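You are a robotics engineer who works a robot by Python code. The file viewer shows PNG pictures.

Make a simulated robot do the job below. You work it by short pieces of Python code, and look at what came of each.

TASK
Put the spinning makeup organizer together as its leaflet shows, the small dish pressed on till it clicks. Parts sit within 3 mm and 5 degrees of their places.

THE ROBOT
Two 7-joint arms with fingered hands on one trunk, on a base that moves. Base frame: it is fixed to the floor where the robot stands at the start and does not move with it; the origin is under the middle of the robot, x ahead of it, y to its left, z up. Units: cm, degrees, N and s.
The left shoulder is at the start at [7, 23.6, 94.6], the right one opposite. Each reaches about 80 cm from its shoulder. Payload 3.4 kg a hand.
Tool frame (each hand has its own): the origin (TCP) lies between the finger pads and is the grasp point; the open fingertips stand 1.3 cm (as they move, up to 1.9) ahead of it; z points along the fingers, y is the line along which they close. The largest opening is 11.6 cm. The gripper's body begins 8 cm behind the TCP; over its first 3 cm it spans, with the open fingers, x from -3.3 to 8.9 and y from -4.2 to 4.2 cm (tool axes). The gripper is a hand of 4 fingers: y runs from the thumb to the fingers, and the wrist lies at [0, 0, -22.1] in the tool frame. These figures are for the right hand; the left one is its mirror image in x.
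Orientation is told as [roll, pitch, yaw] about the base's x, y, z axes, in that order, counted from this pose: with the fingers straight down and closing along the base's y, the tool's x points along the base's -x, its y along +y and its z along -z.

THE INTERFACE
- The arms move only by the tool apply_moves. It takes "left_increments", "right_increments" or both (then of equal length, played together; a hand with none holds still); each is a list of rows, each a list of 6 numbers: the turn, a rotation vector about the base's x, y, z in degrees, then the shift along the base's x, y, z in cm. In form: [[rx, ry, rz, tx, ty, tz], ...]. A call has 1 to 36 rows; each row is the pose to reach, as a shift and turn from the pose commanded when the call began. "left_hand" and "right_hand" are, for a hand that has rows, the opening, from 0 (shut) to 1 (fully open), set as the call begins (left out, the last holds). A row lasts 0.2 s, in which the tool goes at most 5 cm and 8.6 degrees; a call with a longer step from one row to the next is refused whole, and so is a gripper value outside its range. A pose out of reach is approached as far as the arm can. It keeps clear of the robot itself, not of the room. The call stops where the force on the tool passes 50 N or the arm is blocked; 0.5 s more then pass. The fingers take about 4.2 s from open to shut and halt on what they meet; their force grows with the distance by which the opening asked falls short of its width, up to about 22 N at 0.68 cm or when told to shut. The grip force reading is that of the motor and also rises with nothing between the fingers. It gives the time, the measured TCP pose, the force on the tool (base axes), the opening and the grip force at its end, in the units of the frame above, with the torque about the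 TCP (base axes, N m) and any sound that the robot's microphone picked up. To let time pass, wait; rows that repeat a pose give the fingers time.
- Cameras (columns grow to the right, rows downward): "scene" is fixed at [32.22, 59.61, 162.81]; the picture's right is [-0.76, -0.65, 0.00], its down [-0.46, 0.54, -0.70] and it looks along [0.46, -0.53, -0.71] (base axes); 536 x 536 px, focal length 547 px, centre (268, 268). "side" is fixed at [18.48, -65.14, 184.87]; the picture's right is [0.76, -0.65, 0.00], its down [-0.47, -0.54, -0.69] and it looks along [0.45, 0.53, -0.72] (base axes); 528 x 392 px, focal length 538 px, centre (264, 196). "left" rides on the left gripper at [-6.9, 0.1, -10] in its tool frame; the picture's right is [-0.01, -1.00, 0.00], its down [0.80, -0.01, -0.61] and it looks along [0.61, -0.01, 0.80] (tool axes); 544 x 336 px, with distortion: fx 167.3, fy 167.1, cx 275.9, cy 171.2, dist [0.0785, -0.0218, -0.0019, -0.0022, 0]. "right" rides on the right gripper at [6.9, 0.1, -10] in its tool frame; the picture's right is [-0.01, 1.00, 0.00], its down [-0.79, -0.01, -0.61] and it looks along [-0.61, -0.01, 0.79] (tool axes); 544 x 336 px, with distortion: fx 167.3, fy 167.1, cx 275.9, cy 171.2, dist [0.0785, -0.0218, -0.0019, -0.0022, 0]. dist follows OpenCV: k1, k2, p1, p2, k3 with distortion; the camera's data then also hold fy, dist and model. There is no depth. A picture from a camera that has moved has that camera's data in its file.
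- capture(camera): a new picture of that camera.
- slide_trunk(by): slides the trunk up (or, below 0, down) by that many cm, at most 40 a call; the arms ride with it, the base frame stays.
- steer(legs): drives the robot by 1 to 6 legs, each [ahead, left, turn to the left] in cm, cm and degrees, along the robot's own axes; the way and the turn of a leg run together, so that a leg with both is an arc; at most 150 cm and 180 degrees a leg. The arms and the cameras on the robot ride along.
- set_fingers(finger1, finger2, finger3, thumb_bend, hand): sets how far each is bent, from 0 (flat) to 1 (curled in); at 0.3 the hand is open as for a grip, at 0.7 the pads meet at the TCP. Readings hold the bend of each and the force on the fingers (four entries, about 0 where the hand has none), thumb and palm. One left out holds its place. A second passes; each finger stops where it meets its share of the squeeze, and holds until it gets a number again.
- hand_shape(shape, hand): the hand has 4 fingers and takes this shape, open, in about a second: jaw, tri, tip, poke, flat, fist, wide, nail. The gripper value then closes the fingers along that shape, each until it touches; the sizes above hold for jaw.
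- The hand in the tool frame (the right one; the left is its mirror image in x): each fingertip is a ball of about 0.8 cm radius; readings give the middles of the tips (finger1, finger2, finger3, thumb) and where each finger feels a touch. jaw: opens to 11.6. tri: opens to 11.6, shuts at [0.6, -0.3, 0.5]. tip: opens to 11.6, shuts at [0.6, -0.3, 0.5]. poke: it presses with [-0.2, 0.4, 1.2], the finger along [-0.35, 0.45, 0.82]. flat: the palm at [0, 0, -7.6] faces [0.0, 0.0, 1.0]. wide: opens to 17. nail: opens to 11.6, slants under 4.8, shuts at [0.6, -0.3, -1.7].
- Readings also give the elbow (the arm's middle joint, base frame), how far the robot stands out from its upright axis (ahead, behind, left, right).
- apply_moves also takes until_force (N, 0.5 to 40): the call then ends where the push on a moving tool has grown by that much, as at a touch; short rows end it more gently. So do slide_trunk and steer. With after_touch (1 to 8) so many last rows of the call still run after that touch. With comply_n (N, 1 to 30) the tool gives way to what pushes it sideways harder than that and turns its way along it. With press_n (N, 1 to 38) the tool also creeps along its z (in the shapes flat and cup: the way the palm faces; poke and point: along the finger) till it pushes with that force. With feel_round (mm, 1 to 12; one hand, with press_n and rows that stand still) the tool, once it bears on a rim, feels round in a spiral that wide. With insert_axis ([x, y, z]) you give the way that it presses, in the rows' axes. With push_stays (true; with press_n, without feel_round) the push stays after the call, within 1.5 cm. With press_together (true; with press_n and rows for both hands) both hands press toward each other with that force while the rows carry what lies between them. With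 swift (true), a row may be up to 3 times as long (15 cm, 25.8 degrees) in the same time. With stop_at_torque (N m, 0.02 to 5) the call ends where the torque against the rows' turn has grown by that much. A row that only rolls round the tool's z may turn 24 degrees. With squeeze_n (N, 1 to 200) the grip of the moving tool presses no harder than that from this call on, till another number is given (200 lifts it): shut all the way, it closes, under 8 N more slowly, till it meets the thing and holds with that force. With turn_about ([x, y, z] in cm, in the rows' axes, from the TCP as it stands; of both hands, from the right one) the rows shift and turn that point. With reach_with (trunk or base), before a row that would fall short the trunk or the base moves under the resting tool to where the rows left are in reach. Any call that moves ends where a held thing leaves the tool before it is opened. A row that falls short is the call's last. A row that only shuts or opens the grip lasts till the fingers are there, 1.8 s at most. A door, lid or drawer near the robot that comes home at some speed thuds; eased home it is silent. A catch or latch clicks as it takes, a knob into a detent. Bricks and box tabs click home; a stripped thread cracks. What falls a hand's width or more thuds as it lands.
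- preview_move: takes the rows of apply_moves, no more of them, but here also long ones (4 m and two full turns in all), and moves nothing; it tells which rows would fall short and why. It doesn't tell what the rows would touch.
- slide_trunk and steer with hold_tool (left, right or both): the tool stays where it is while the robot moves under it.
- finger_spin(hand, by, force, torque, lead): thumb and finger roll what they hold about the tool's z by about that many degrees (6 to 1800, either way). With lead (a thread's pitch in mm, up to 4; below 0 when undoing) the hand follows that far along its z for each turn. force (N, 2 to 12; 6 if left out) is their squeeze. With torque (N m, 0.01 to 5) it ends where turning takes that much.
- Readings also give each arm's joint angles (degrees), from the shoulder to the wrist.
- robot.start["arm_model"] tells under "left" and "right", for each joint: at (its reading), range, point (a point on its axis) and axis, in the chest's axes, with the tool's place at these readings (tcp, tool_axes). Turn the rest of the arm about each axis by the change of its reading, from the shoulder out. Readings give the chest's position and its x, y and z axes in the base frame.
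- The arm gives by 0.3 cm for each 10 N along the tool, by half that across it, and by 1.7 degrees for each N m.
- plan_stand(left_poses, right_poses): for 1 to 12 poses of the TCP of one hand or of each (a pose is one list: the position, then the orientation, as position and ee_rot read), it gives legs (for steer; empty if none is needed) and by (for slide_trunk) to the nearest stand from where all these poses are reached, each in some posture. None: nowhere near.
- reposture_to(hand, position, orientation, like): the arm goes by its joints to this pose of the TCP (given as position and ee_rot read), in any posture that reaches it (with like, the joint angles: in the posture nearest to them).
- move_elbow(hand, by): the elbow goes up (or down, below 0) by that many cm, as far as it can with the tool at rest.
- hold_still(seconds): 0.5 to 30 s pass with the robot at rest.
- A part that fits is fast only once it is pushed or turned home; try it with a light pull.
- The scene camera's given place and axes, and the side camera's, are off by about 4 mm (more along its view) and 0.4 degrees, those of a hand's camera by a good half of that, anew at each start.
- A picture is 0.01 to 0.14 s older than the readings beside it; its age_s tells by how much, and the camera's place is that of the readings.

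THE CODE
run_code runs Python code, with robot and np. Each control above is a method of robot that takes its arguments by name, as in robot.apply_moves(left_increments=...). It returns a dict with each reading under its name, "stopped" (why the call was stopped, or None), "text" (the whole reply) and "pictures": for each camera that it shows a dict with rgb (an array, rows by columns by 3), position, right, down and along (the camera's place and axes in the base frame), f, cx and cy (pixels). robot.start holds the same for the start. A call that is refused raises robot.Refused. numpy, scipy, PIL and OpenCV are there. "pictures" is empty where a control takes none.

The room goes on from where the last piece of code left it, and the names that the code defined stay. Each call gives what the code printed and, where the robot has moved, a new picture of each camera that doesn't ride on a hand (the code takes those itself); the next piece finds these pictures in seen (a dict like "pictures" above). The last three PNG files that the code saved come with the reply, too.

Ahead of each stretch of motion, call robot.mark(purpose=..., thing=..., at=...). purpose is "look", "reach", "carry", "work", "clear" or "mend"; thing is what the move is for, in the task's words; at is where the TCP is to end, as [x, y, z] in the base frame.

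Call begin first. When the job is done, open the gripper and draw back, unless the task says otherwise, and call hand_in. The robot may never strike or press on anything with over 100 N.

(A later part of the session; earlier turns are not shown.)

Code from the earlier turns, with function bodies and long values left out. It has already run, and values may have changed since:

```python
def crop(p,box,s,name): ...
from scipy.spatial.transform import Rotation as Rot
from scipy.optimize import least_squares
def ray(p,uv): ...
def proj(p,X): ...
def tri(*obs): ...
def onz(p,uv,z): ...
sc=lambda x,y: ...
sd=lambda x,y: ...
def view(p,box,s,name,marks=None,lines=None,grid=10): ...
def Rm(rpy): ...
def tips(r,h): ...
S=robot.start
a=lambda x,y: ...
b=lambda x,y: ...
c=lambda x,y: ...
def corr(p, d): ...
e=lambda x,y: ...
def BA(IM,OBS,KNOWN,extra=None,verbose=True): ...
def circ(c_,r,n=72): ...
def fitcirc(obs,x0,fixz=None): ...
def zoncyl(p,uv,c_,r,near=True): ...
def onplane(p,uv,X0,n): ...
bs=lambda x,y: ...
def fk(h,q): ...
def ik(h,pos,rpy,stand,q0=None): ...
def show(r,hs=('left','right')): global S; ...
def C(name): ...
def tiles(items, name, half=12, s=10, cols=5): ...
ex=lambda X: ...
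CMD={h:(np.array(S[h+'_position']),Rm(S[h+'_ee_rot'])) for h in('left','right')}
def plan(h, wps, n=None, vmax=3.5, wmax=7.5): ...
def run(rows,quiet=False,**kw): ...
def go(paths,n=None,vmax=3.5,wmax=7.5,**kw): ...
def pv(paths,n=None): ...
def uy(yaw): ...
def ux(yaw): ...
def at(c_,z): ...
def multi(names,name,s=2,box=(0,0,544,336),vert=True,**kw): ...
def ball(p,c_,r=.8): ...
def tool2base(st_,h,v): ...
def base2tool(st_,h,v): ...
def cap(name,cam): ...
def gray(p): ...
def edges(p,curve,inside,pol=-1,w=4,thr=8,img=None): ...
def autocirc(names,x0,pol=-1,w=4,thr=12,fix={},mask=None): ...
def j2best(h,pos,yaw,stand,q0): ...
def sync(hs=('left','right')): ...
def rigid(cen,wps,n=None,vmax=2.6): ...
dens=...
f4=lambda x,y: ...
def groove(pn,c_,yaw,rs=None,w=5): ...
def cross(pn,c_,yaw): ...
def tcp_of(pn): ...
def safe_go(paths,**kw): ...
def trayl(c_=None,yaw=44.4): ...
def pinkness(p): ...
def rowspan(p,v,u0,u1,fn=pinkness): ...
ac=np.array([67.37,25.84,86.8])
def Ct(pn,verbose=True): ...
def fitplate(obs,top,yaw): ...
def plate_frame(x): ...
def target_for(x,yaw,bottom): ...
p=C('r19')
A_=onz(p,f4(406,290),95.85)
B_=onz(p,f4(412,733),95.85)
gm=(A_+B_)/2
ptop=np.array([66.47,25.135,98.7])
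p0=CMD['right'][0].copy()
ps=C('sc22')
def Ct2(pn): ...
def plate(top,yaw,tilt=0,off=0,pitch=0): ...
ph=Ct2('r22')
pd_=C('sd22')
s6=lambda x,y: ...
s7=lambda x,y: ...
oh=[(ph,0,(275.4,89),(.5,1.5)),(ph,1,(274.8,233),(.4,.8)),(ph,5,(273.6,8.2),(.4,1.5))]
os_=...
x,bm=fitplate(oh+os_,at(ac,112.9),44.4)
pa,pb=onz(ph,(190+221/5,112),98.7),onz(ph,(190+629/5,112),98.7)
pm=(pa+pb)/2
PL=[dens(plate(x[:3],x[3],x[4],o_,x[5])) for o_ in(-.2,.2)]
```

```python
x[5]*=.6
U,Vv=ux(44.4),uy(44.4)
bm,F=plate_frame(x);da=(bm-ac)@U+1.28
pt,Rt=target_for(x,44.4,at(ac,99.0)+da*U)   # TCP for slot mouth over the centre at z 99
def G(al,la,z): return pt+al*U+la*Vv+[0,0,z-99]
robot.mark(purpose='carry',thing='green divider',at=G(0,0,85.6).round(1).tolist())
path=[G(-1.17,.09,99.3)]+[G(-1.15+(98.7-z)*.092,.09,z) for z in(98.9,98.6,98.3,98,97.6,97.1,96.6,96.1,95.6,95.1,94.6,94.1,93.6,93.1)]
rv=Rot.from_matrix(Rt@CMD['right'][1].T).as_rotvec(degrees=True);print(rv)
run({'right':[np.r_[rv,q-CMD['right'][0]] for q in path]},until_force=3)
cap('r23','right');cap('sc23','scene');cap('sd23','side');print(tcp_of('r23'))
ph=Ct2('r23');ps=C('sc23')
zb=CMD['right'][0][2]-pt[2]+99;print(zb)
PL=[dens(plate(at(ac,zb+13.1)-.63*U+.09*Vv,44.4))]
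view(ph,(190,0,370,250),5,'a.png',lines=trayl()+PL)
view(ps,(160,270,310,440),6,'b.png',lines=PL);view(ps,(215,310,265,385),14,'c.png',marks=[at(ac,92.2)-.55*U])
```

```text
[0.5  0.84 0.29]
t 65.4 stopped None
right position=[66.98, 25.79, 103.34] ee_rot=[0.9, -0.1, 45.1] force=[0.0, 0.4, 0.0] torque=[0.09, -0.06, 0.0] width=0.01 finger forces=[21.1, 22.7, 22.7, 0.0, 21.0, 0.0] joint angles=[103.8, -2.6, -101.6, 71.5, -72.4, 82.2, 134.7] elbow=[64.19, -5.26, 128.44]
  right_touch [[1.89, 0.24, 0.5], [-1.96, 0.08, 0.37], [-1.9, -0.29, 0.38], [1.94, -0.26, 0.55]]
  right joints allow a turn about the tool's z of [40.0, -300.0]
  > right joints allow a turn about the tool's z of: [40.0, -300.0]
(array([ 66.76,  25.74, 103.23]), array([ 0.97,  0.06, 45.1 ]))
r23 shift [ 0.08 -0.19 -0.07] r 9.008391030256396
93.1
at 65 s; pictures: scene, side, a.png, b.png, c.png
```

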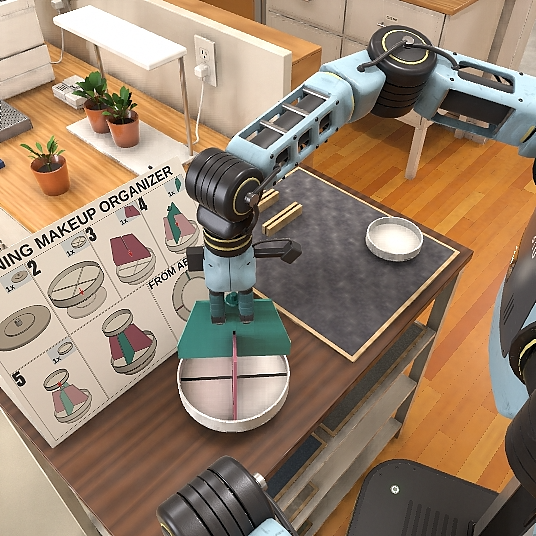

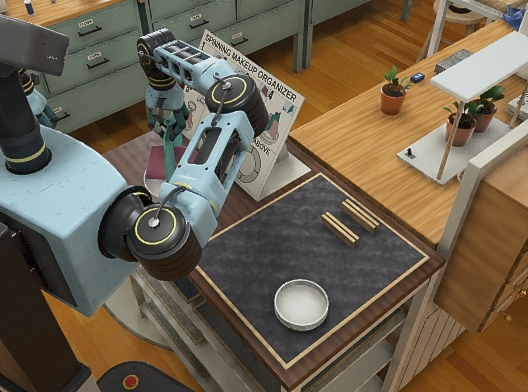

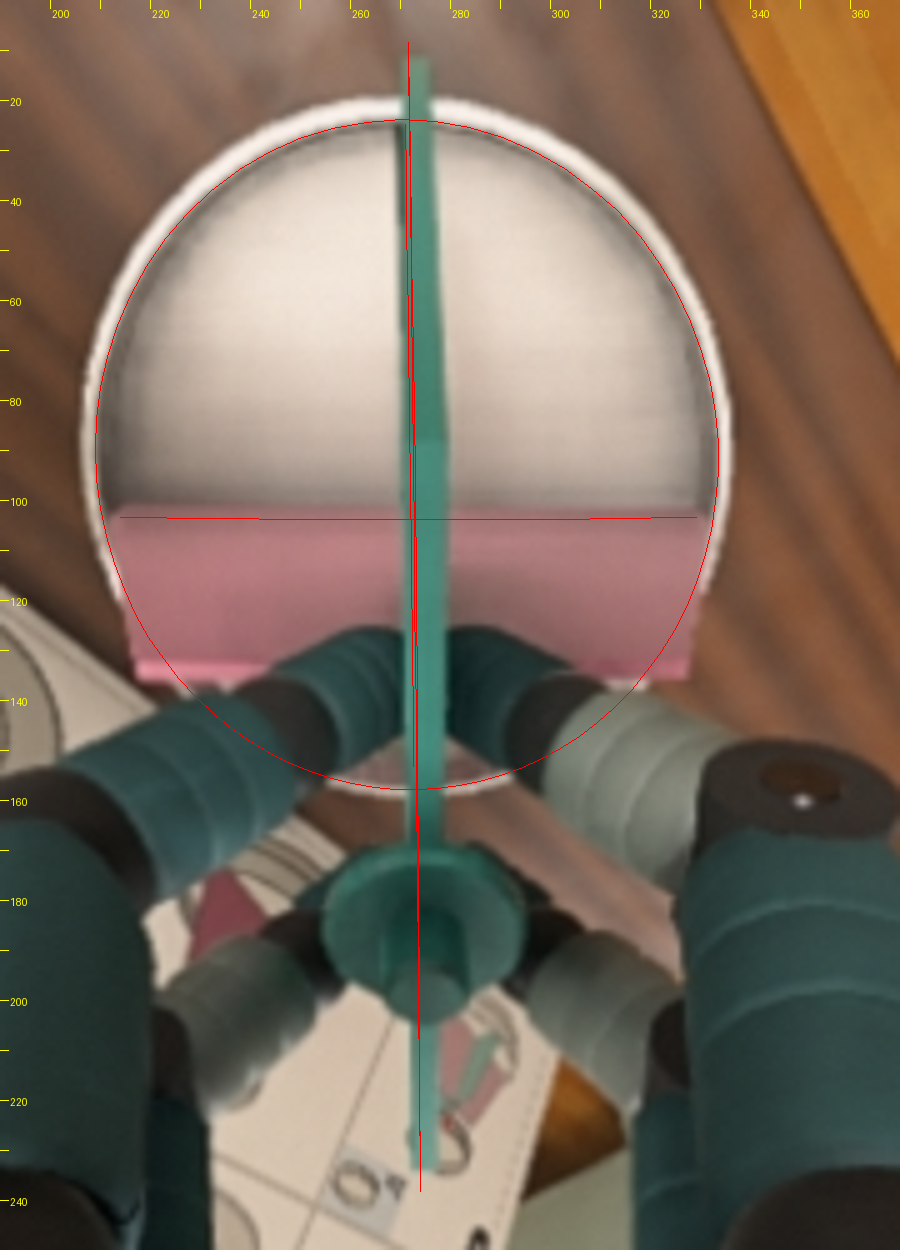

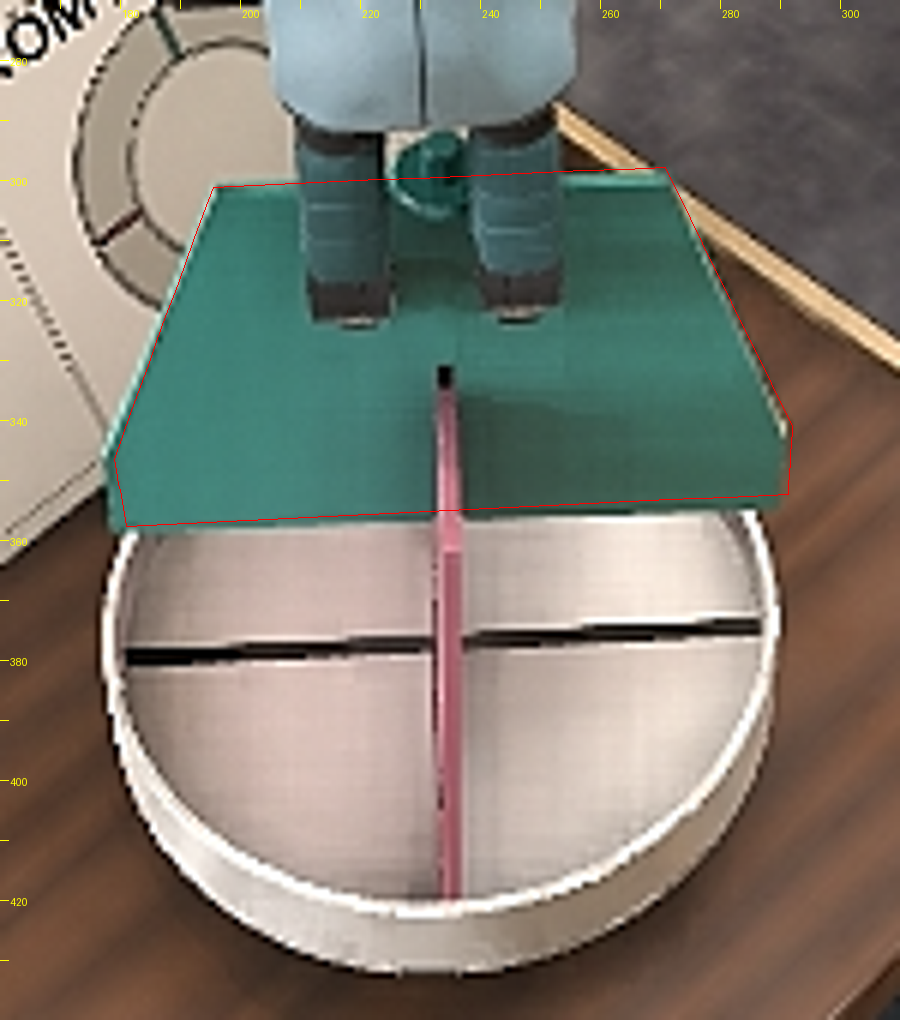

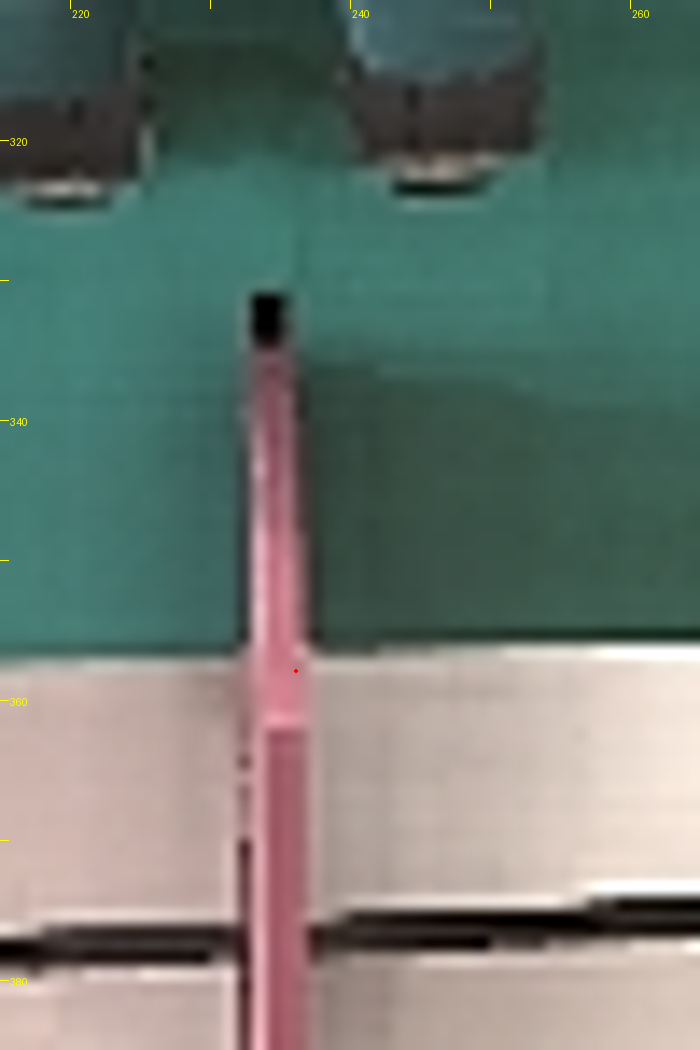

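```python
s6=lambda x,y:(160+x/6,270+y/6);h5=lambda x,y:(190+x/5,y/5)
oh=[(ph,0,h5(423,439),(.5,1)),(ph,1,h5(424,1169),(.4,.8)),(ph,5,h5(417,58),(.4,1.5))]
os_=[(ps,0,s6(668,178),(.7,.7)),(ps,1,s6(214,188),(.7,.7)),(ps,5,s6(787,428),(.4,2)),(ps,2,s6(102,458),(.4,2)),(ps,4,s6(780,503),(.5,.6)),(ps,3,s6(113,529),(.5,.6))]
fitplate(oh,at(ac,106.1),44.4)
x,bm=fitplate(oh+os_,at(ac,106.1),44.4)
pa,pb=onz(ph,h5(136,671),98.65),onz(ph,h5(690,670),98.65);pm=(pa+pb)/2
print('pink top along/lateral',(pm-ac)@U,(pm-ac)@Vv,np.linalg.norm(pa-pb),np.degrees(np.arctan2(*(pb-pa)[[1,0]])))
cross('sc23',ac,44.4);print(S['right_fingertips'])
PL=[dens(plate(x[:3],x[3],x[4],o_,x[5])) for o_ in(-.2,.2)]
view(C('sd23'),(120,100,250,220),8,'c.png',lines=PL)
```

```text
pose [ 66.69  25.39 105.87  44.35   0.3    0.78] res [ 0.   0.8 -0.   0.2  0.  -1.9 -1.5  2. ]
bottom along/lateral -0.6226554368702525 0.22287041768989638 z 92.77576923879616 top -0.8018761448171737 0.15358759592824736
pose [ 66.73  25.42 105.92  44.28   0.15   1.48] res [ 0.   2.1 -0.3  2.3 -0.7  0.4  0.7  0.8  1.2  1.1 -0.2  1.2  2.9  0.4 -0.2  1.7  1.8  0.4 -1.2  3.7]
bottom along/lateral -0.41401322050375067 0.18098338088798177 z 92.82554005430228 top -0.7529154738326892 0.1480785916411497
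pink top along/lateral -0.6139011202255553 0.08083675471356258 10.398076709502693 134.27720561911835
sc23 centre [67.67 26.11 86.8 ] yaws 44.46 138.69 widths 0.53 0.10 n 52 9
[[1.9, 0.63, 0.52], [-1.95, 0.67, 0.41], [-1.91, -0.75, 0.38], [1.9, -0.8, 0.41]]
at 65 s; pictures: c.png
```

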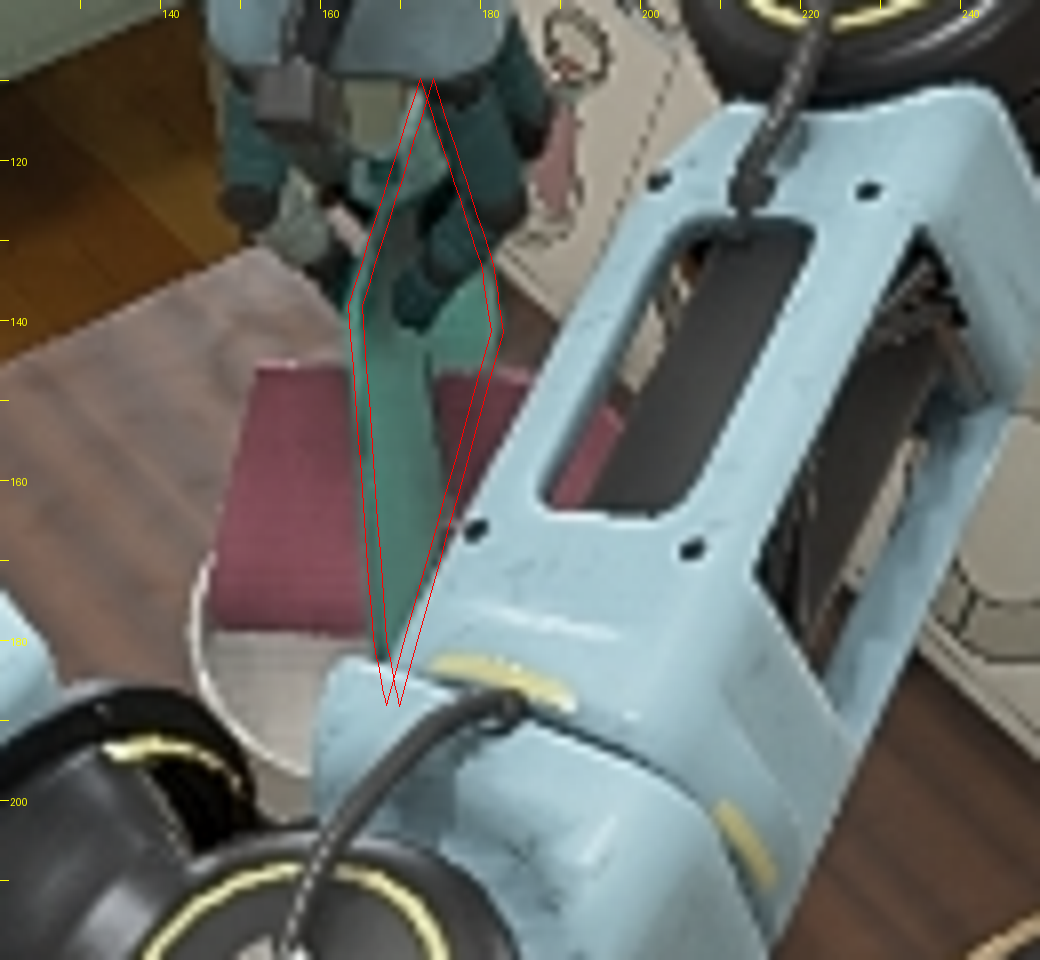

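```python
def fitplate(obs,top,yaw):
    def f(x):
        V=plate(x[:3],x[3],x[4],0,x[5]);return np.r_[np.concatenate([(proj(p,V[i]+(x[6:9] if 'dist' in p else 0))[0]-uv)/np.array(s) for p,i,uv,s in obs]),(x[2]-top[2])/.2,x[5]/3,x[6:9]/np.array([.04,.04,.15])]
    s=least_squares(f,np.r_[top,yaw,0,0,0,0,0]);x=s.x;V=plate(x[:3],x[3],x[4],0,x[5]);bm=(V[3]+V[4])/2
    print('pose',x,'res',s.fun.round(1));print('bottom along/lateral %.2f %.2f z %.2f top %.2f %.2f'%((bm-ac)@ux(yaw),(bm-ac)@uy(yaw),bm[2],(x[:3]-ac)@ux(yaw),(x[:3]-ac)@uy(yaw)));return x,bm
x,bm=fitplate(oh+os_,at(ac,106.1),44.4)
pt,Rt=target_for(x,44.4,at(ac,99.0))
rv=Rot.from_matrix(Rt@CMD['right'][1].T).as_rotvec(degrees=True);print(rv)
z0=bm[2];d1=G(-.03,.06,z0-.1)-CMD['right'][0];print(d1)
rw=[np.r_[rv*k,d1*k] for k in(.33,.67,1)]+[np.r_[rv,G(-.03,.06,z)-CMD['right'][0]] for z in np.linspace(z0-.35,89.0,12)]
run({'right':rw},until_force=4)
cap('r24','right');cap('sc24','scene');cap('sd24','side');print(tcp_of('r24'))
ph=Ct2('r24');ps=C('sc24')
zb=CMD['right'][0][2]-pt[2]+99;print(zb)
PL=[dens(plate(at(ac,zb+13.1),44.4))]
view(ph,(190,0,370,250),5,'a.png',lines=trayl()+PL)
view(ps,(160,270,310,440),6,'b.png',lines=PL)
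```

```text
pose [ 66.74  25.43 106.08  44.39   0.27   1.63  -0.04  -0.03  -0.27] res [-0.1  0.7  0.2  0.6 -0.2  0.5  0.5 -0.3  0.9  0.  -0.8  1.   1.7  0.2 -0.8  1.1  0.8 -0.3 -0.1  0.5 -1.  -0.7 -1.8]
bottom along/lateral -0.36 0.21 z 92.98 top -0.73 0.15
[-1.33  0.97  0.02]
[ 0.52  0.37 -0.1 ]
t 68.9 stopped None
right position=[67.47, 26.1, 99.47] ee_rot=[0.6, 1.7, 44.9] force=[0.5, 0.1, -0.6] torque=[0.04, -0.02, 0.03] width=0.01 finger forces=[21.3, 22.4, 22.5, 0.1, 21.4, 0.1] joint angles=[99.4, -5.4, -104.3, 66.6, -73.7, 80.7, 132.4] elbow=[63.78, -3.75, 126.5]
  right_touch [[1.97, 0.22, 0.51], [-1.85, 0.08, 0.36], [-1.96, -0.31, 0.31], [1.98, -0.2, 0.56]]
  right joints allow a turn about the tool's z of [40.0, -300.0]
  > right joints allow a turn about the tool's z of: [40.0, -300.0]
(array([67.28, 26.06, 99.34]), array([ 0.67,  1.8 , 45.12]))
r24 shift [ 0.14 -0.19 -0.07] r 9.00253976591627
89.0
at 69 s; pictures: scene, side, a.png, b.png
```

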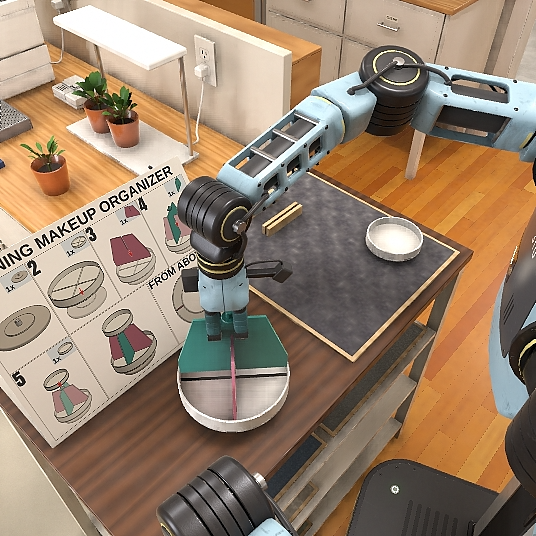

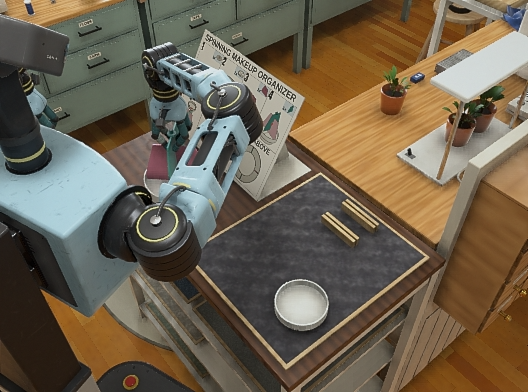

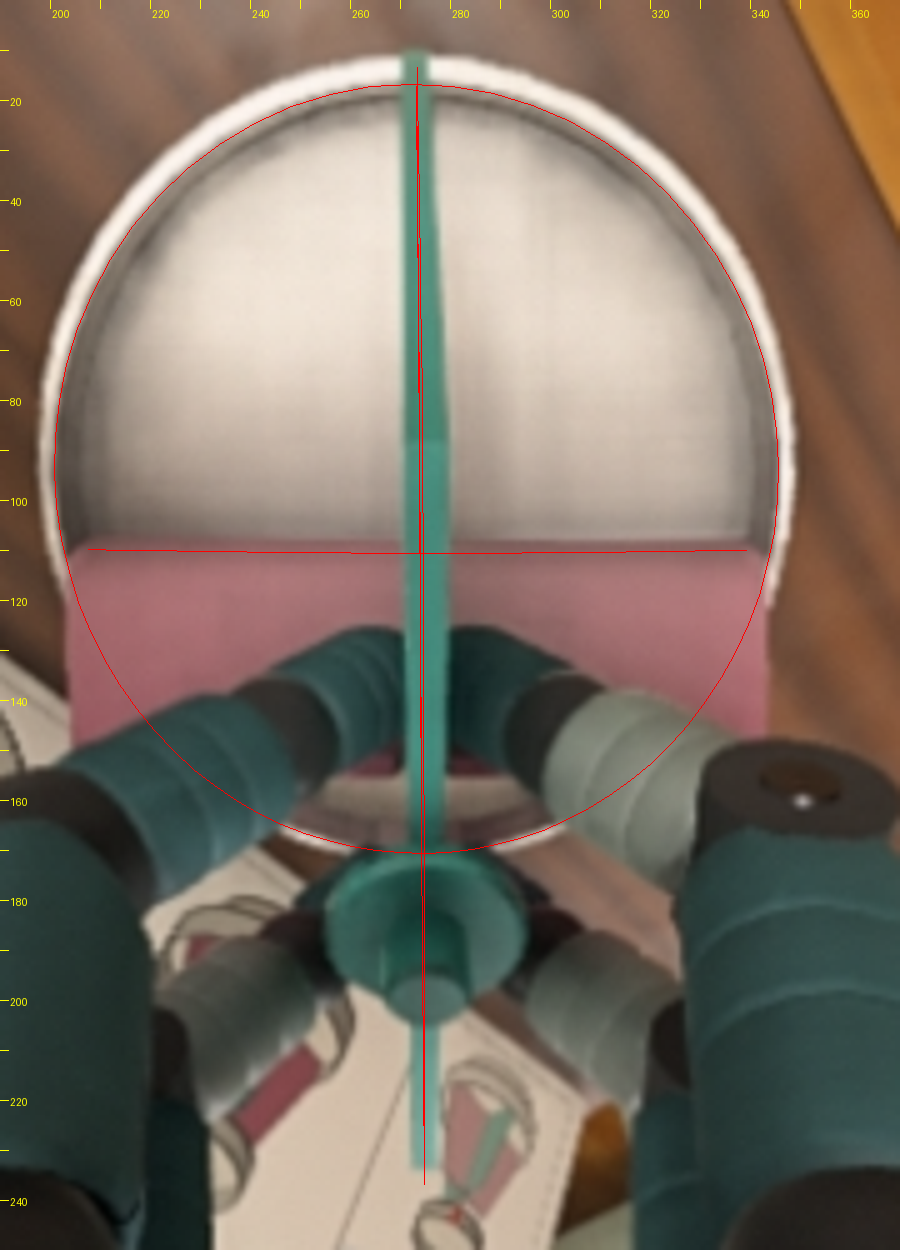

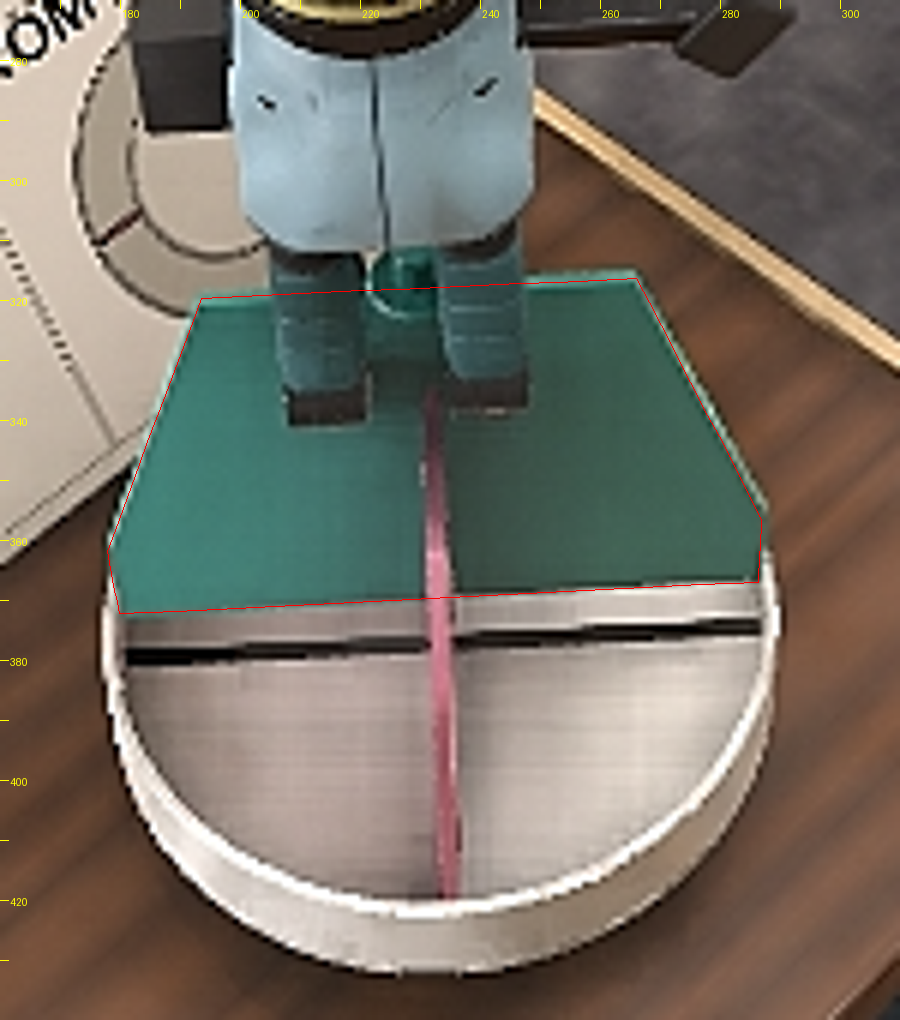

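```python
rw=[np.r_[0,0,0,.03*U+[0,0,-z]] for z in np.r_[np.arange(.3,1.9,.3),np.arange(2.0,4.1,.18)]]
run({'right':rw},until_force=7);sync(['right'])
cap('r25','right');cap('sc25','scene');cap('sd25','side');print(tcp_of('r25'))
ph=Ct2('r25');ps=C('sc25')
zb=CMD['right'][0][2]-pt[2]+99;print(zb)
PL=[dens(plate(at(ac,98.65),44.4)),dens(plate(at(ac,98.65),134.4))]
view(ph,(180,0,370,250),5,'a.png',lines=trayl()+PL)
view(ps,(160,270,310,440),6,'b.png',lines=PL);view(C('sd25'),(120,100,250,220),8,'c.png',lines=PL)
```

```text
t 73.1 stopped stopped in row 18 (right hand): the force on the tool changed by as much as was asked; the commanded pose now lies on the row's line, as far along as the tool got
right position=[67.6, 26.04, 96.21] ee_rot=[0.6, 1.6, 44.9] force=[0.4, 0.8, 0.9] torque=[0.05, -0.01, 0.0] width=0.01 finger forces=[21.4, 23.3, 23.0, 0.1, 21.4, 0.0] joint angles=[96.1, -6.0, -106.6, 65.7, -75.5, 77.6, 132.2] elbow=[64.09, -3.38, 125.01]
  right_touch [[1.91, 0.15, 0.47], [-1.91, 0.11, 0.41], [-1.9, -0.37, 0.22], [1.9, -0.18, 0.54]]
  right joints allow a turn about the tool's z of [40.0, -300.0]
  stopped in row 18 (right hand) the force on the tool changed by as much as was asked; the commanded pose now lies on the row's line, as far along as the tool got
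  > right joints allow a turn about the tool's z of: [40.0, -300.0]
  > stopped in row 18 (right hand): the force on the tool changed by as much as was asked; the commanded pose now lies on the row's line, as far along as the tool got
sync right [67.49 26.02 96.04] was [67.6  26.04 96.21] read [67.6, 26.04, 96.21]
(array([67.39, 26.16, 96.12]), array([ 0.71,  1.83, 45.02]))
r25 shift [ 0.08 -0.29 -0.07] r 9.04016967097569
85.59310505914502
at 73 s; pictures: scene, side, a.png, b.png, c.png
```

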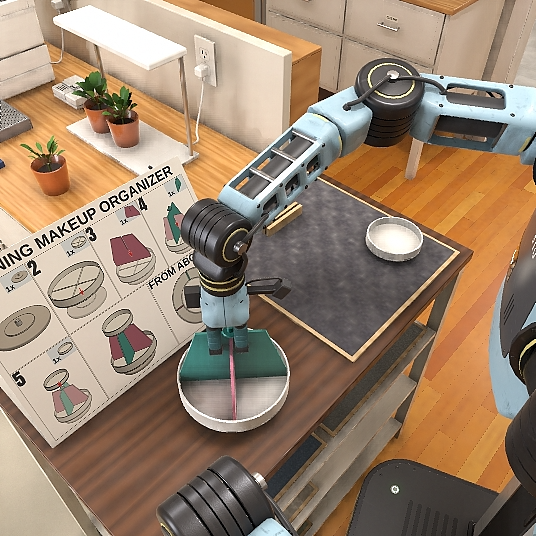

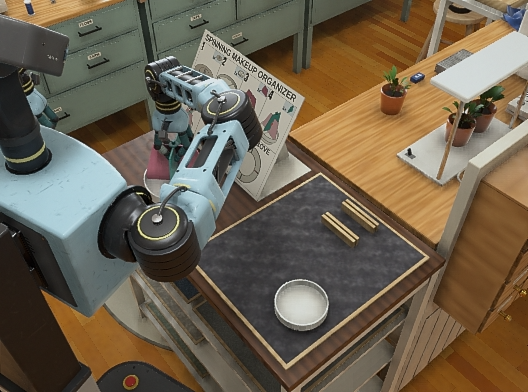

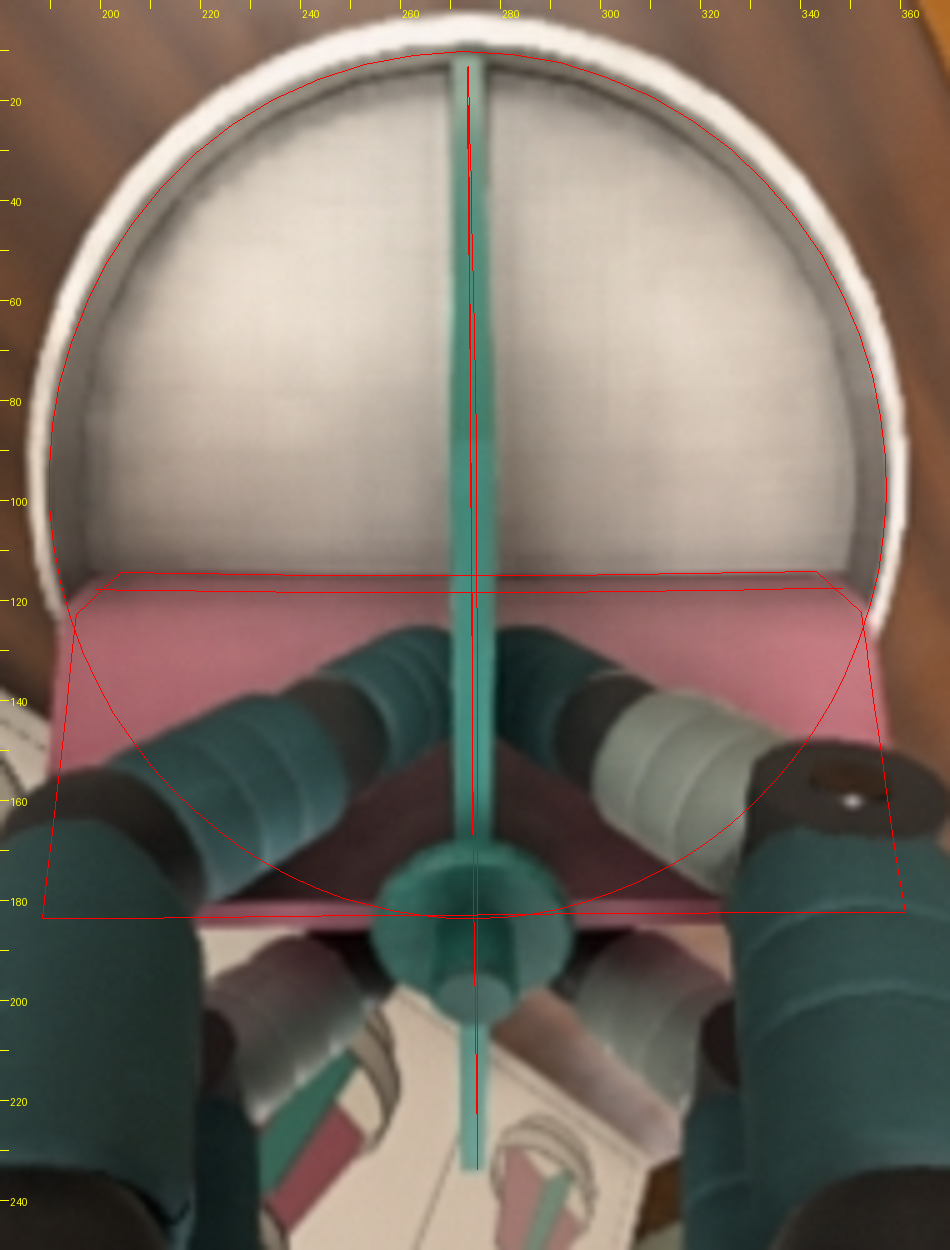

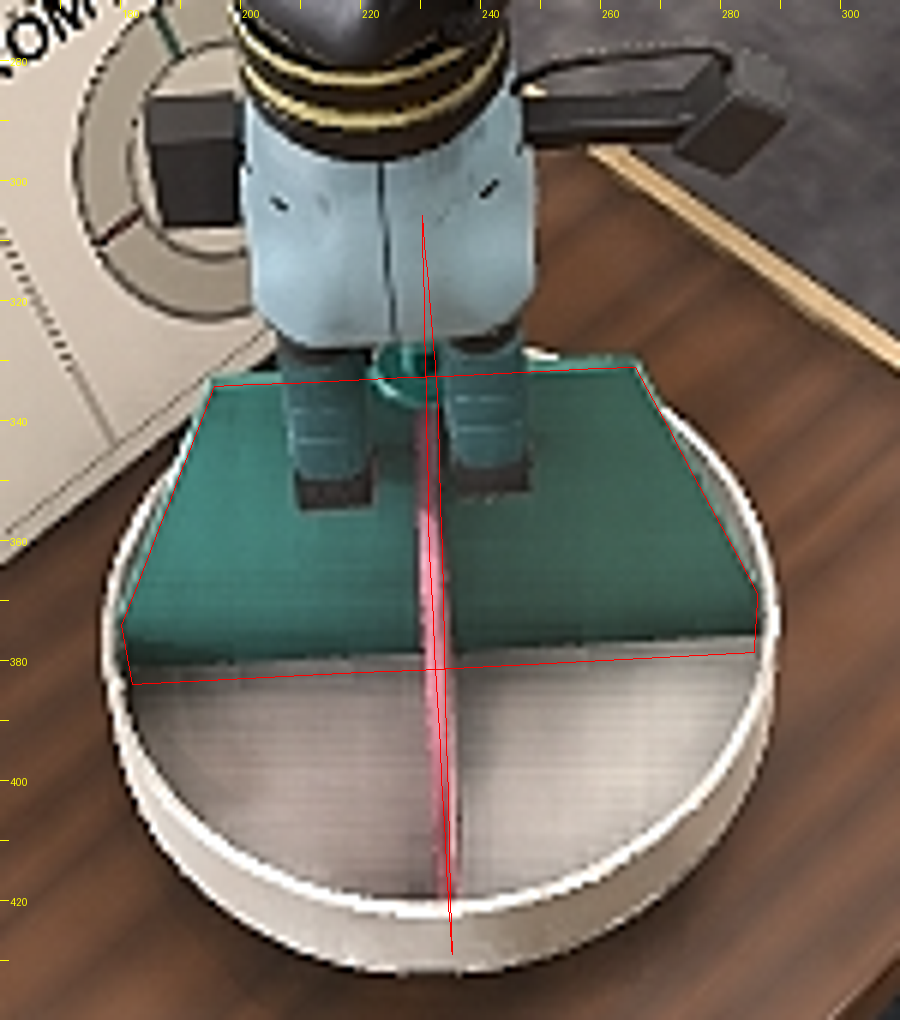

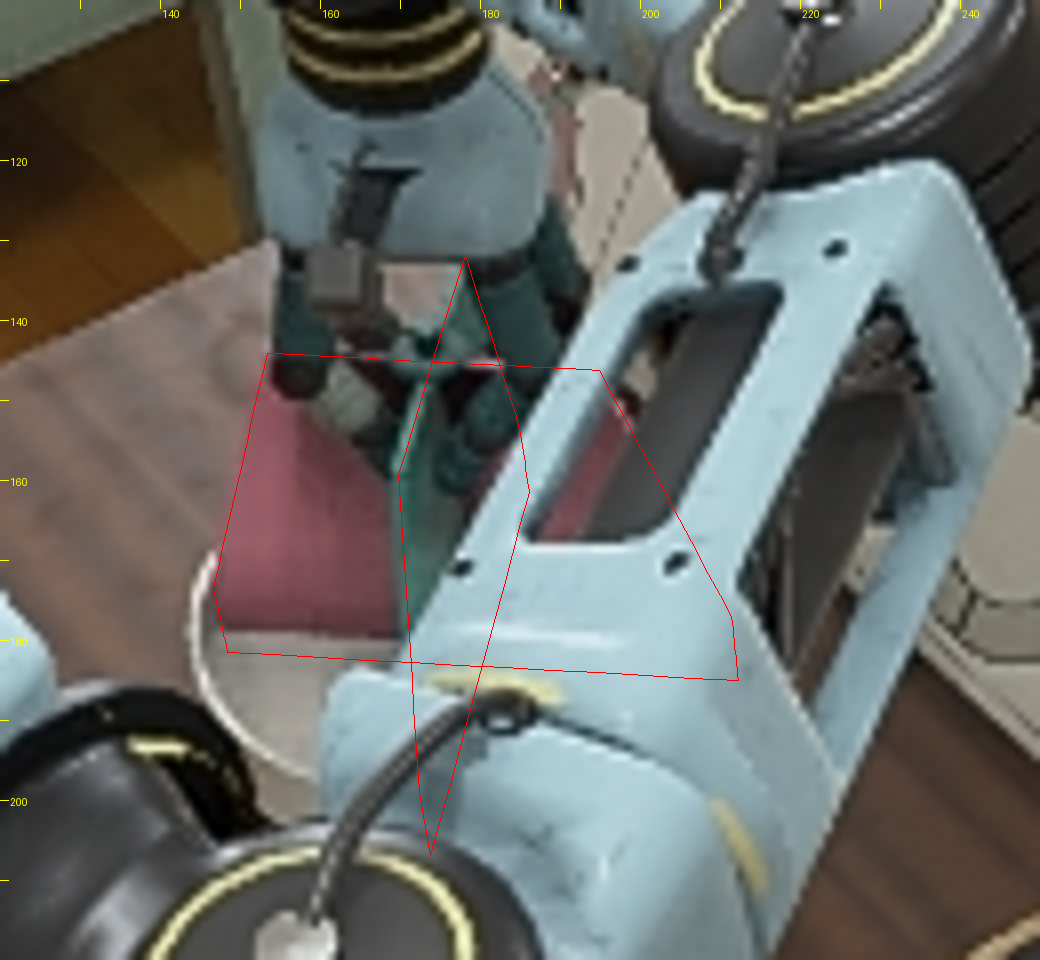

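```python
dsh=autocirc(['sc25','sd25'],[65.95,-21.5,86.15,5.8],mask=lambda n_,q:q[1]<(238 if n_=='sc25' else 303))
ds2=fitcirc([(C('scene'),[sc(*q) for q in[(761,470),(890,386),(1037,487),(905,569)]]),(C('side'),[sd(*q) for q in[(332,850),(487,717),(649,855),(492,988)]])],[65,-20,85,6]);print(dsh,ds2)
dc=ds2[0][:3].copy()
p0=CMD['right'][0].copy()
path={'right':[(p0+[0,0,6.5],[0,0,44.4]),(p0+[0,-8,9],[0,0,44.4]),([66.3,-5,101],[0,0,44.4]),(at(dc,90.5),[0,0,44.4])]}
pv({'right':path['right']+[(at(dc,85.7),[0,0,44.4])]})
robot.mark(purpose='clear',thing='green divider',at=[67.5,26.0,102.5])
show(robot.hand_shape(shape='wide',hand='right'),['right']);print(S['right_fingertips'])
cap('r26','right');cap('sc26','scene');sync(['right'])
view(C('sc26'),(160,270,310,440),6,'b.png',lines=PL)
```

```text
(array([ 66.  , -21.56,  86.19,   5.81]), 128, np.float64(0.024)) (array([ 66.08, -21.53,  86.15,   5.66]), np.float64(0.018495592916977256))
every row is in reach
right fingertips at the last pose, as now bent (base frame): [[64.3, -22.4, 85.2], [67.0, -19.8, 85.3], [67.9, -20.7, 85.4], [65.2, -23.4, 85.2]]
t 74.0 stopped None
right position=[67.64, 26.01, 95.91] ee_rot=[0.6, 1.7, 44.9] force=[0.1, -0.3, 0.5] torque=[0.04, -0.01, 0.0] width=16.71 finger forces=[0.0, 0.0, 0.1, 0.0, 0.0, 0.1] joint angles=[96.1, -6.0, -106.6, 65.8, -75.5, 77.7, 132.3] elbow=[63.95, -3.68, 124.75]
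[[2.0, 8.64, -0.64], [-1.93, 8.64, -0.7], [-1.91, -9.03, -0.88], [1.91, -9.14, -1.1]]
sync right [67.5  26.07 96.11] was [67.49 26.02 96.04] read [67.64, 26.01, 95.91]
at 74 s; pictures: scene, side, b.png
```

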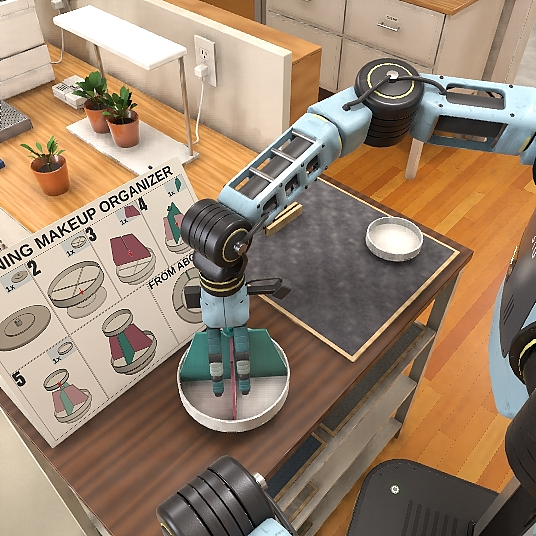

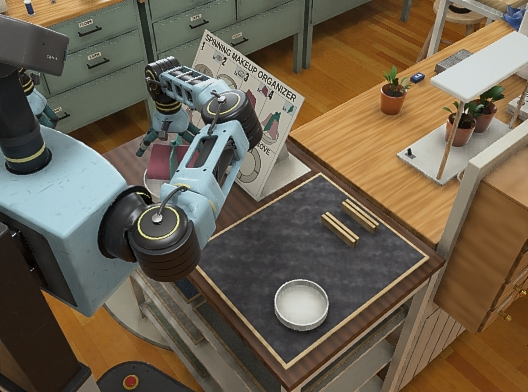

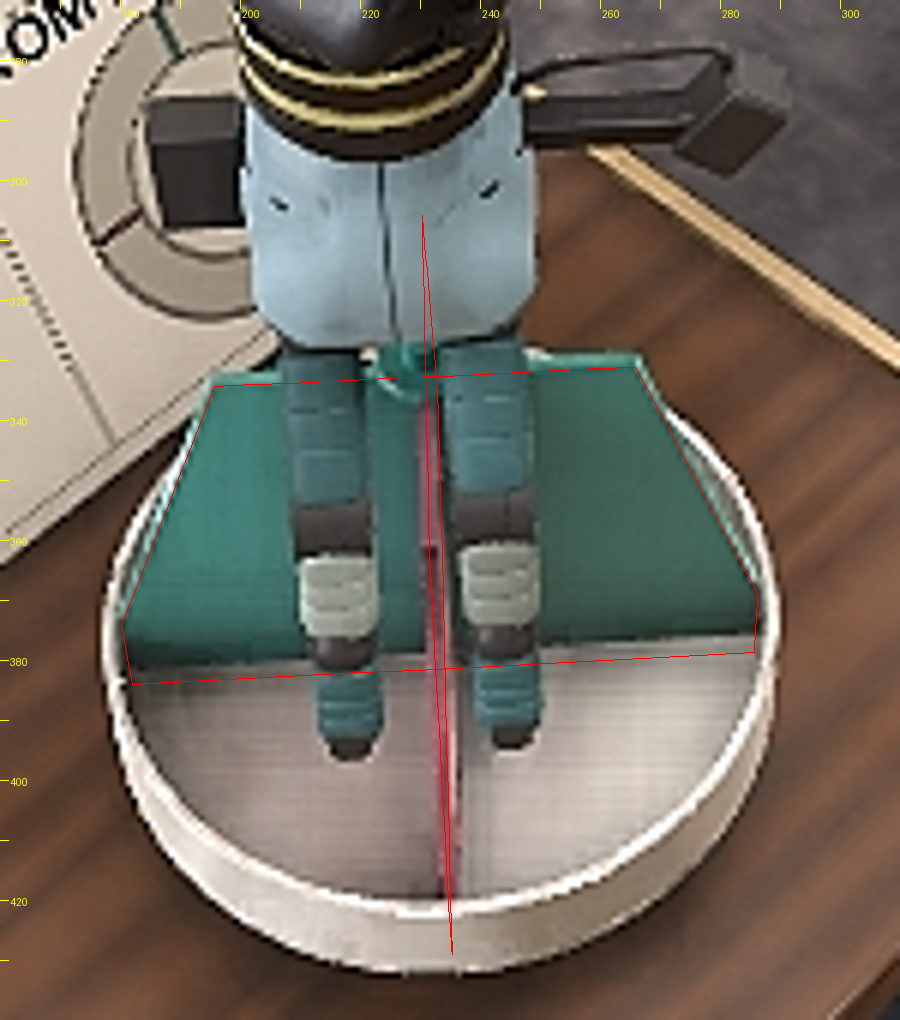

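```python
p0=CMD['right'][0].copy()
safe_go({'right':[(p0+[0,0,7],[0,0,44.4])]},n=4,right_hand=.8)
cap('r27','right')
robot.mark(purpose='reach',thing='small dish',at=[66.05,-21.55,85.7])
dc=np.array([66.05,-21.55,86.17])
safe_go({'right':[([67,13,103.5],[0,0,44.4]),([66.3,-10,99],[0,0,44.4]),(at(dc,90),[0,0,44.4])]})
print(S['right_fingertips'])
cap('r28','right');cap('sc28','scene');cap('sd28','side');print(tcp_of('r28'))
print(autocirc(['r28'],np.r_[dc,5.8],fix={2:86.17}))
view(C('r28'),(0,0,544,336),2,'a.png',lines=[circ(dc,5.8)])
view(C('sc28'),(160,290,310,440),7,'b.png',lines=PL,marks=[at(ac,100.1)]);view(C('sd28'),(130,115,230,215),10,'c.png',lines=PL,marks=[at(ac,100.1)])
```

```text
t 75.4 stopped None
right position=[67.5, 26.0, 103.0] ee_rot=[0.3, 0.2, 44.5] force=[0.2, 0.4, -0.7] torque=[0.01, 0.01, 0.03] width=13.51 finger forces=[0.0, 0.0, 0.1, 0.1, 0.0, 0.0] joint angles=[103.1, -4.0, -102.0, 68.8, -72.6, 82.8, 134.1] elbow=[63.99, -4.31, 128.01]
  right joints allow a turn about the tool's z of [40.0, -300.0]
  > right joints allow a turn about the tool's z of: [40.0, -300.0]
t 79.5 stopped None
right position=[66.01, -21.6, 89.77] ee_rot=[0.0, 0.1, 44.6] force=[0.0, -0.2, -0.2] torque=[-0.02, 0.02, 0.0] width=13.51 finger forces=[0.0, 0.0, 0.0, 0.0, 0.0, 0.0] joint angles=[100.4, 99.8, -122.6, 133.5, -106.9, 75.4, 100.1] elbow=[47.25, -43.79, 120.82]
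  right joints allow a turn about the tool's z of [70.0, -270.0]
  > right joints allow a turn about the tool's z of: [70.0, -270.0]
[[1.88, 7.61, -0.17], [-1.91, 7.57, -0.09], [-1.88, -7.61, -0.09], [1.87, -7.6, -0.06]]
(array([ 65.82, -21.53,  89.8 ]), array([ 0.16,  0.41, 44.56]))
(array([ 65.87, -21.59,  86.17,   5.77]), 118, np.float64(0.011))
at 79 s; pictures: scene, side, a.png, b.png, c.png
```

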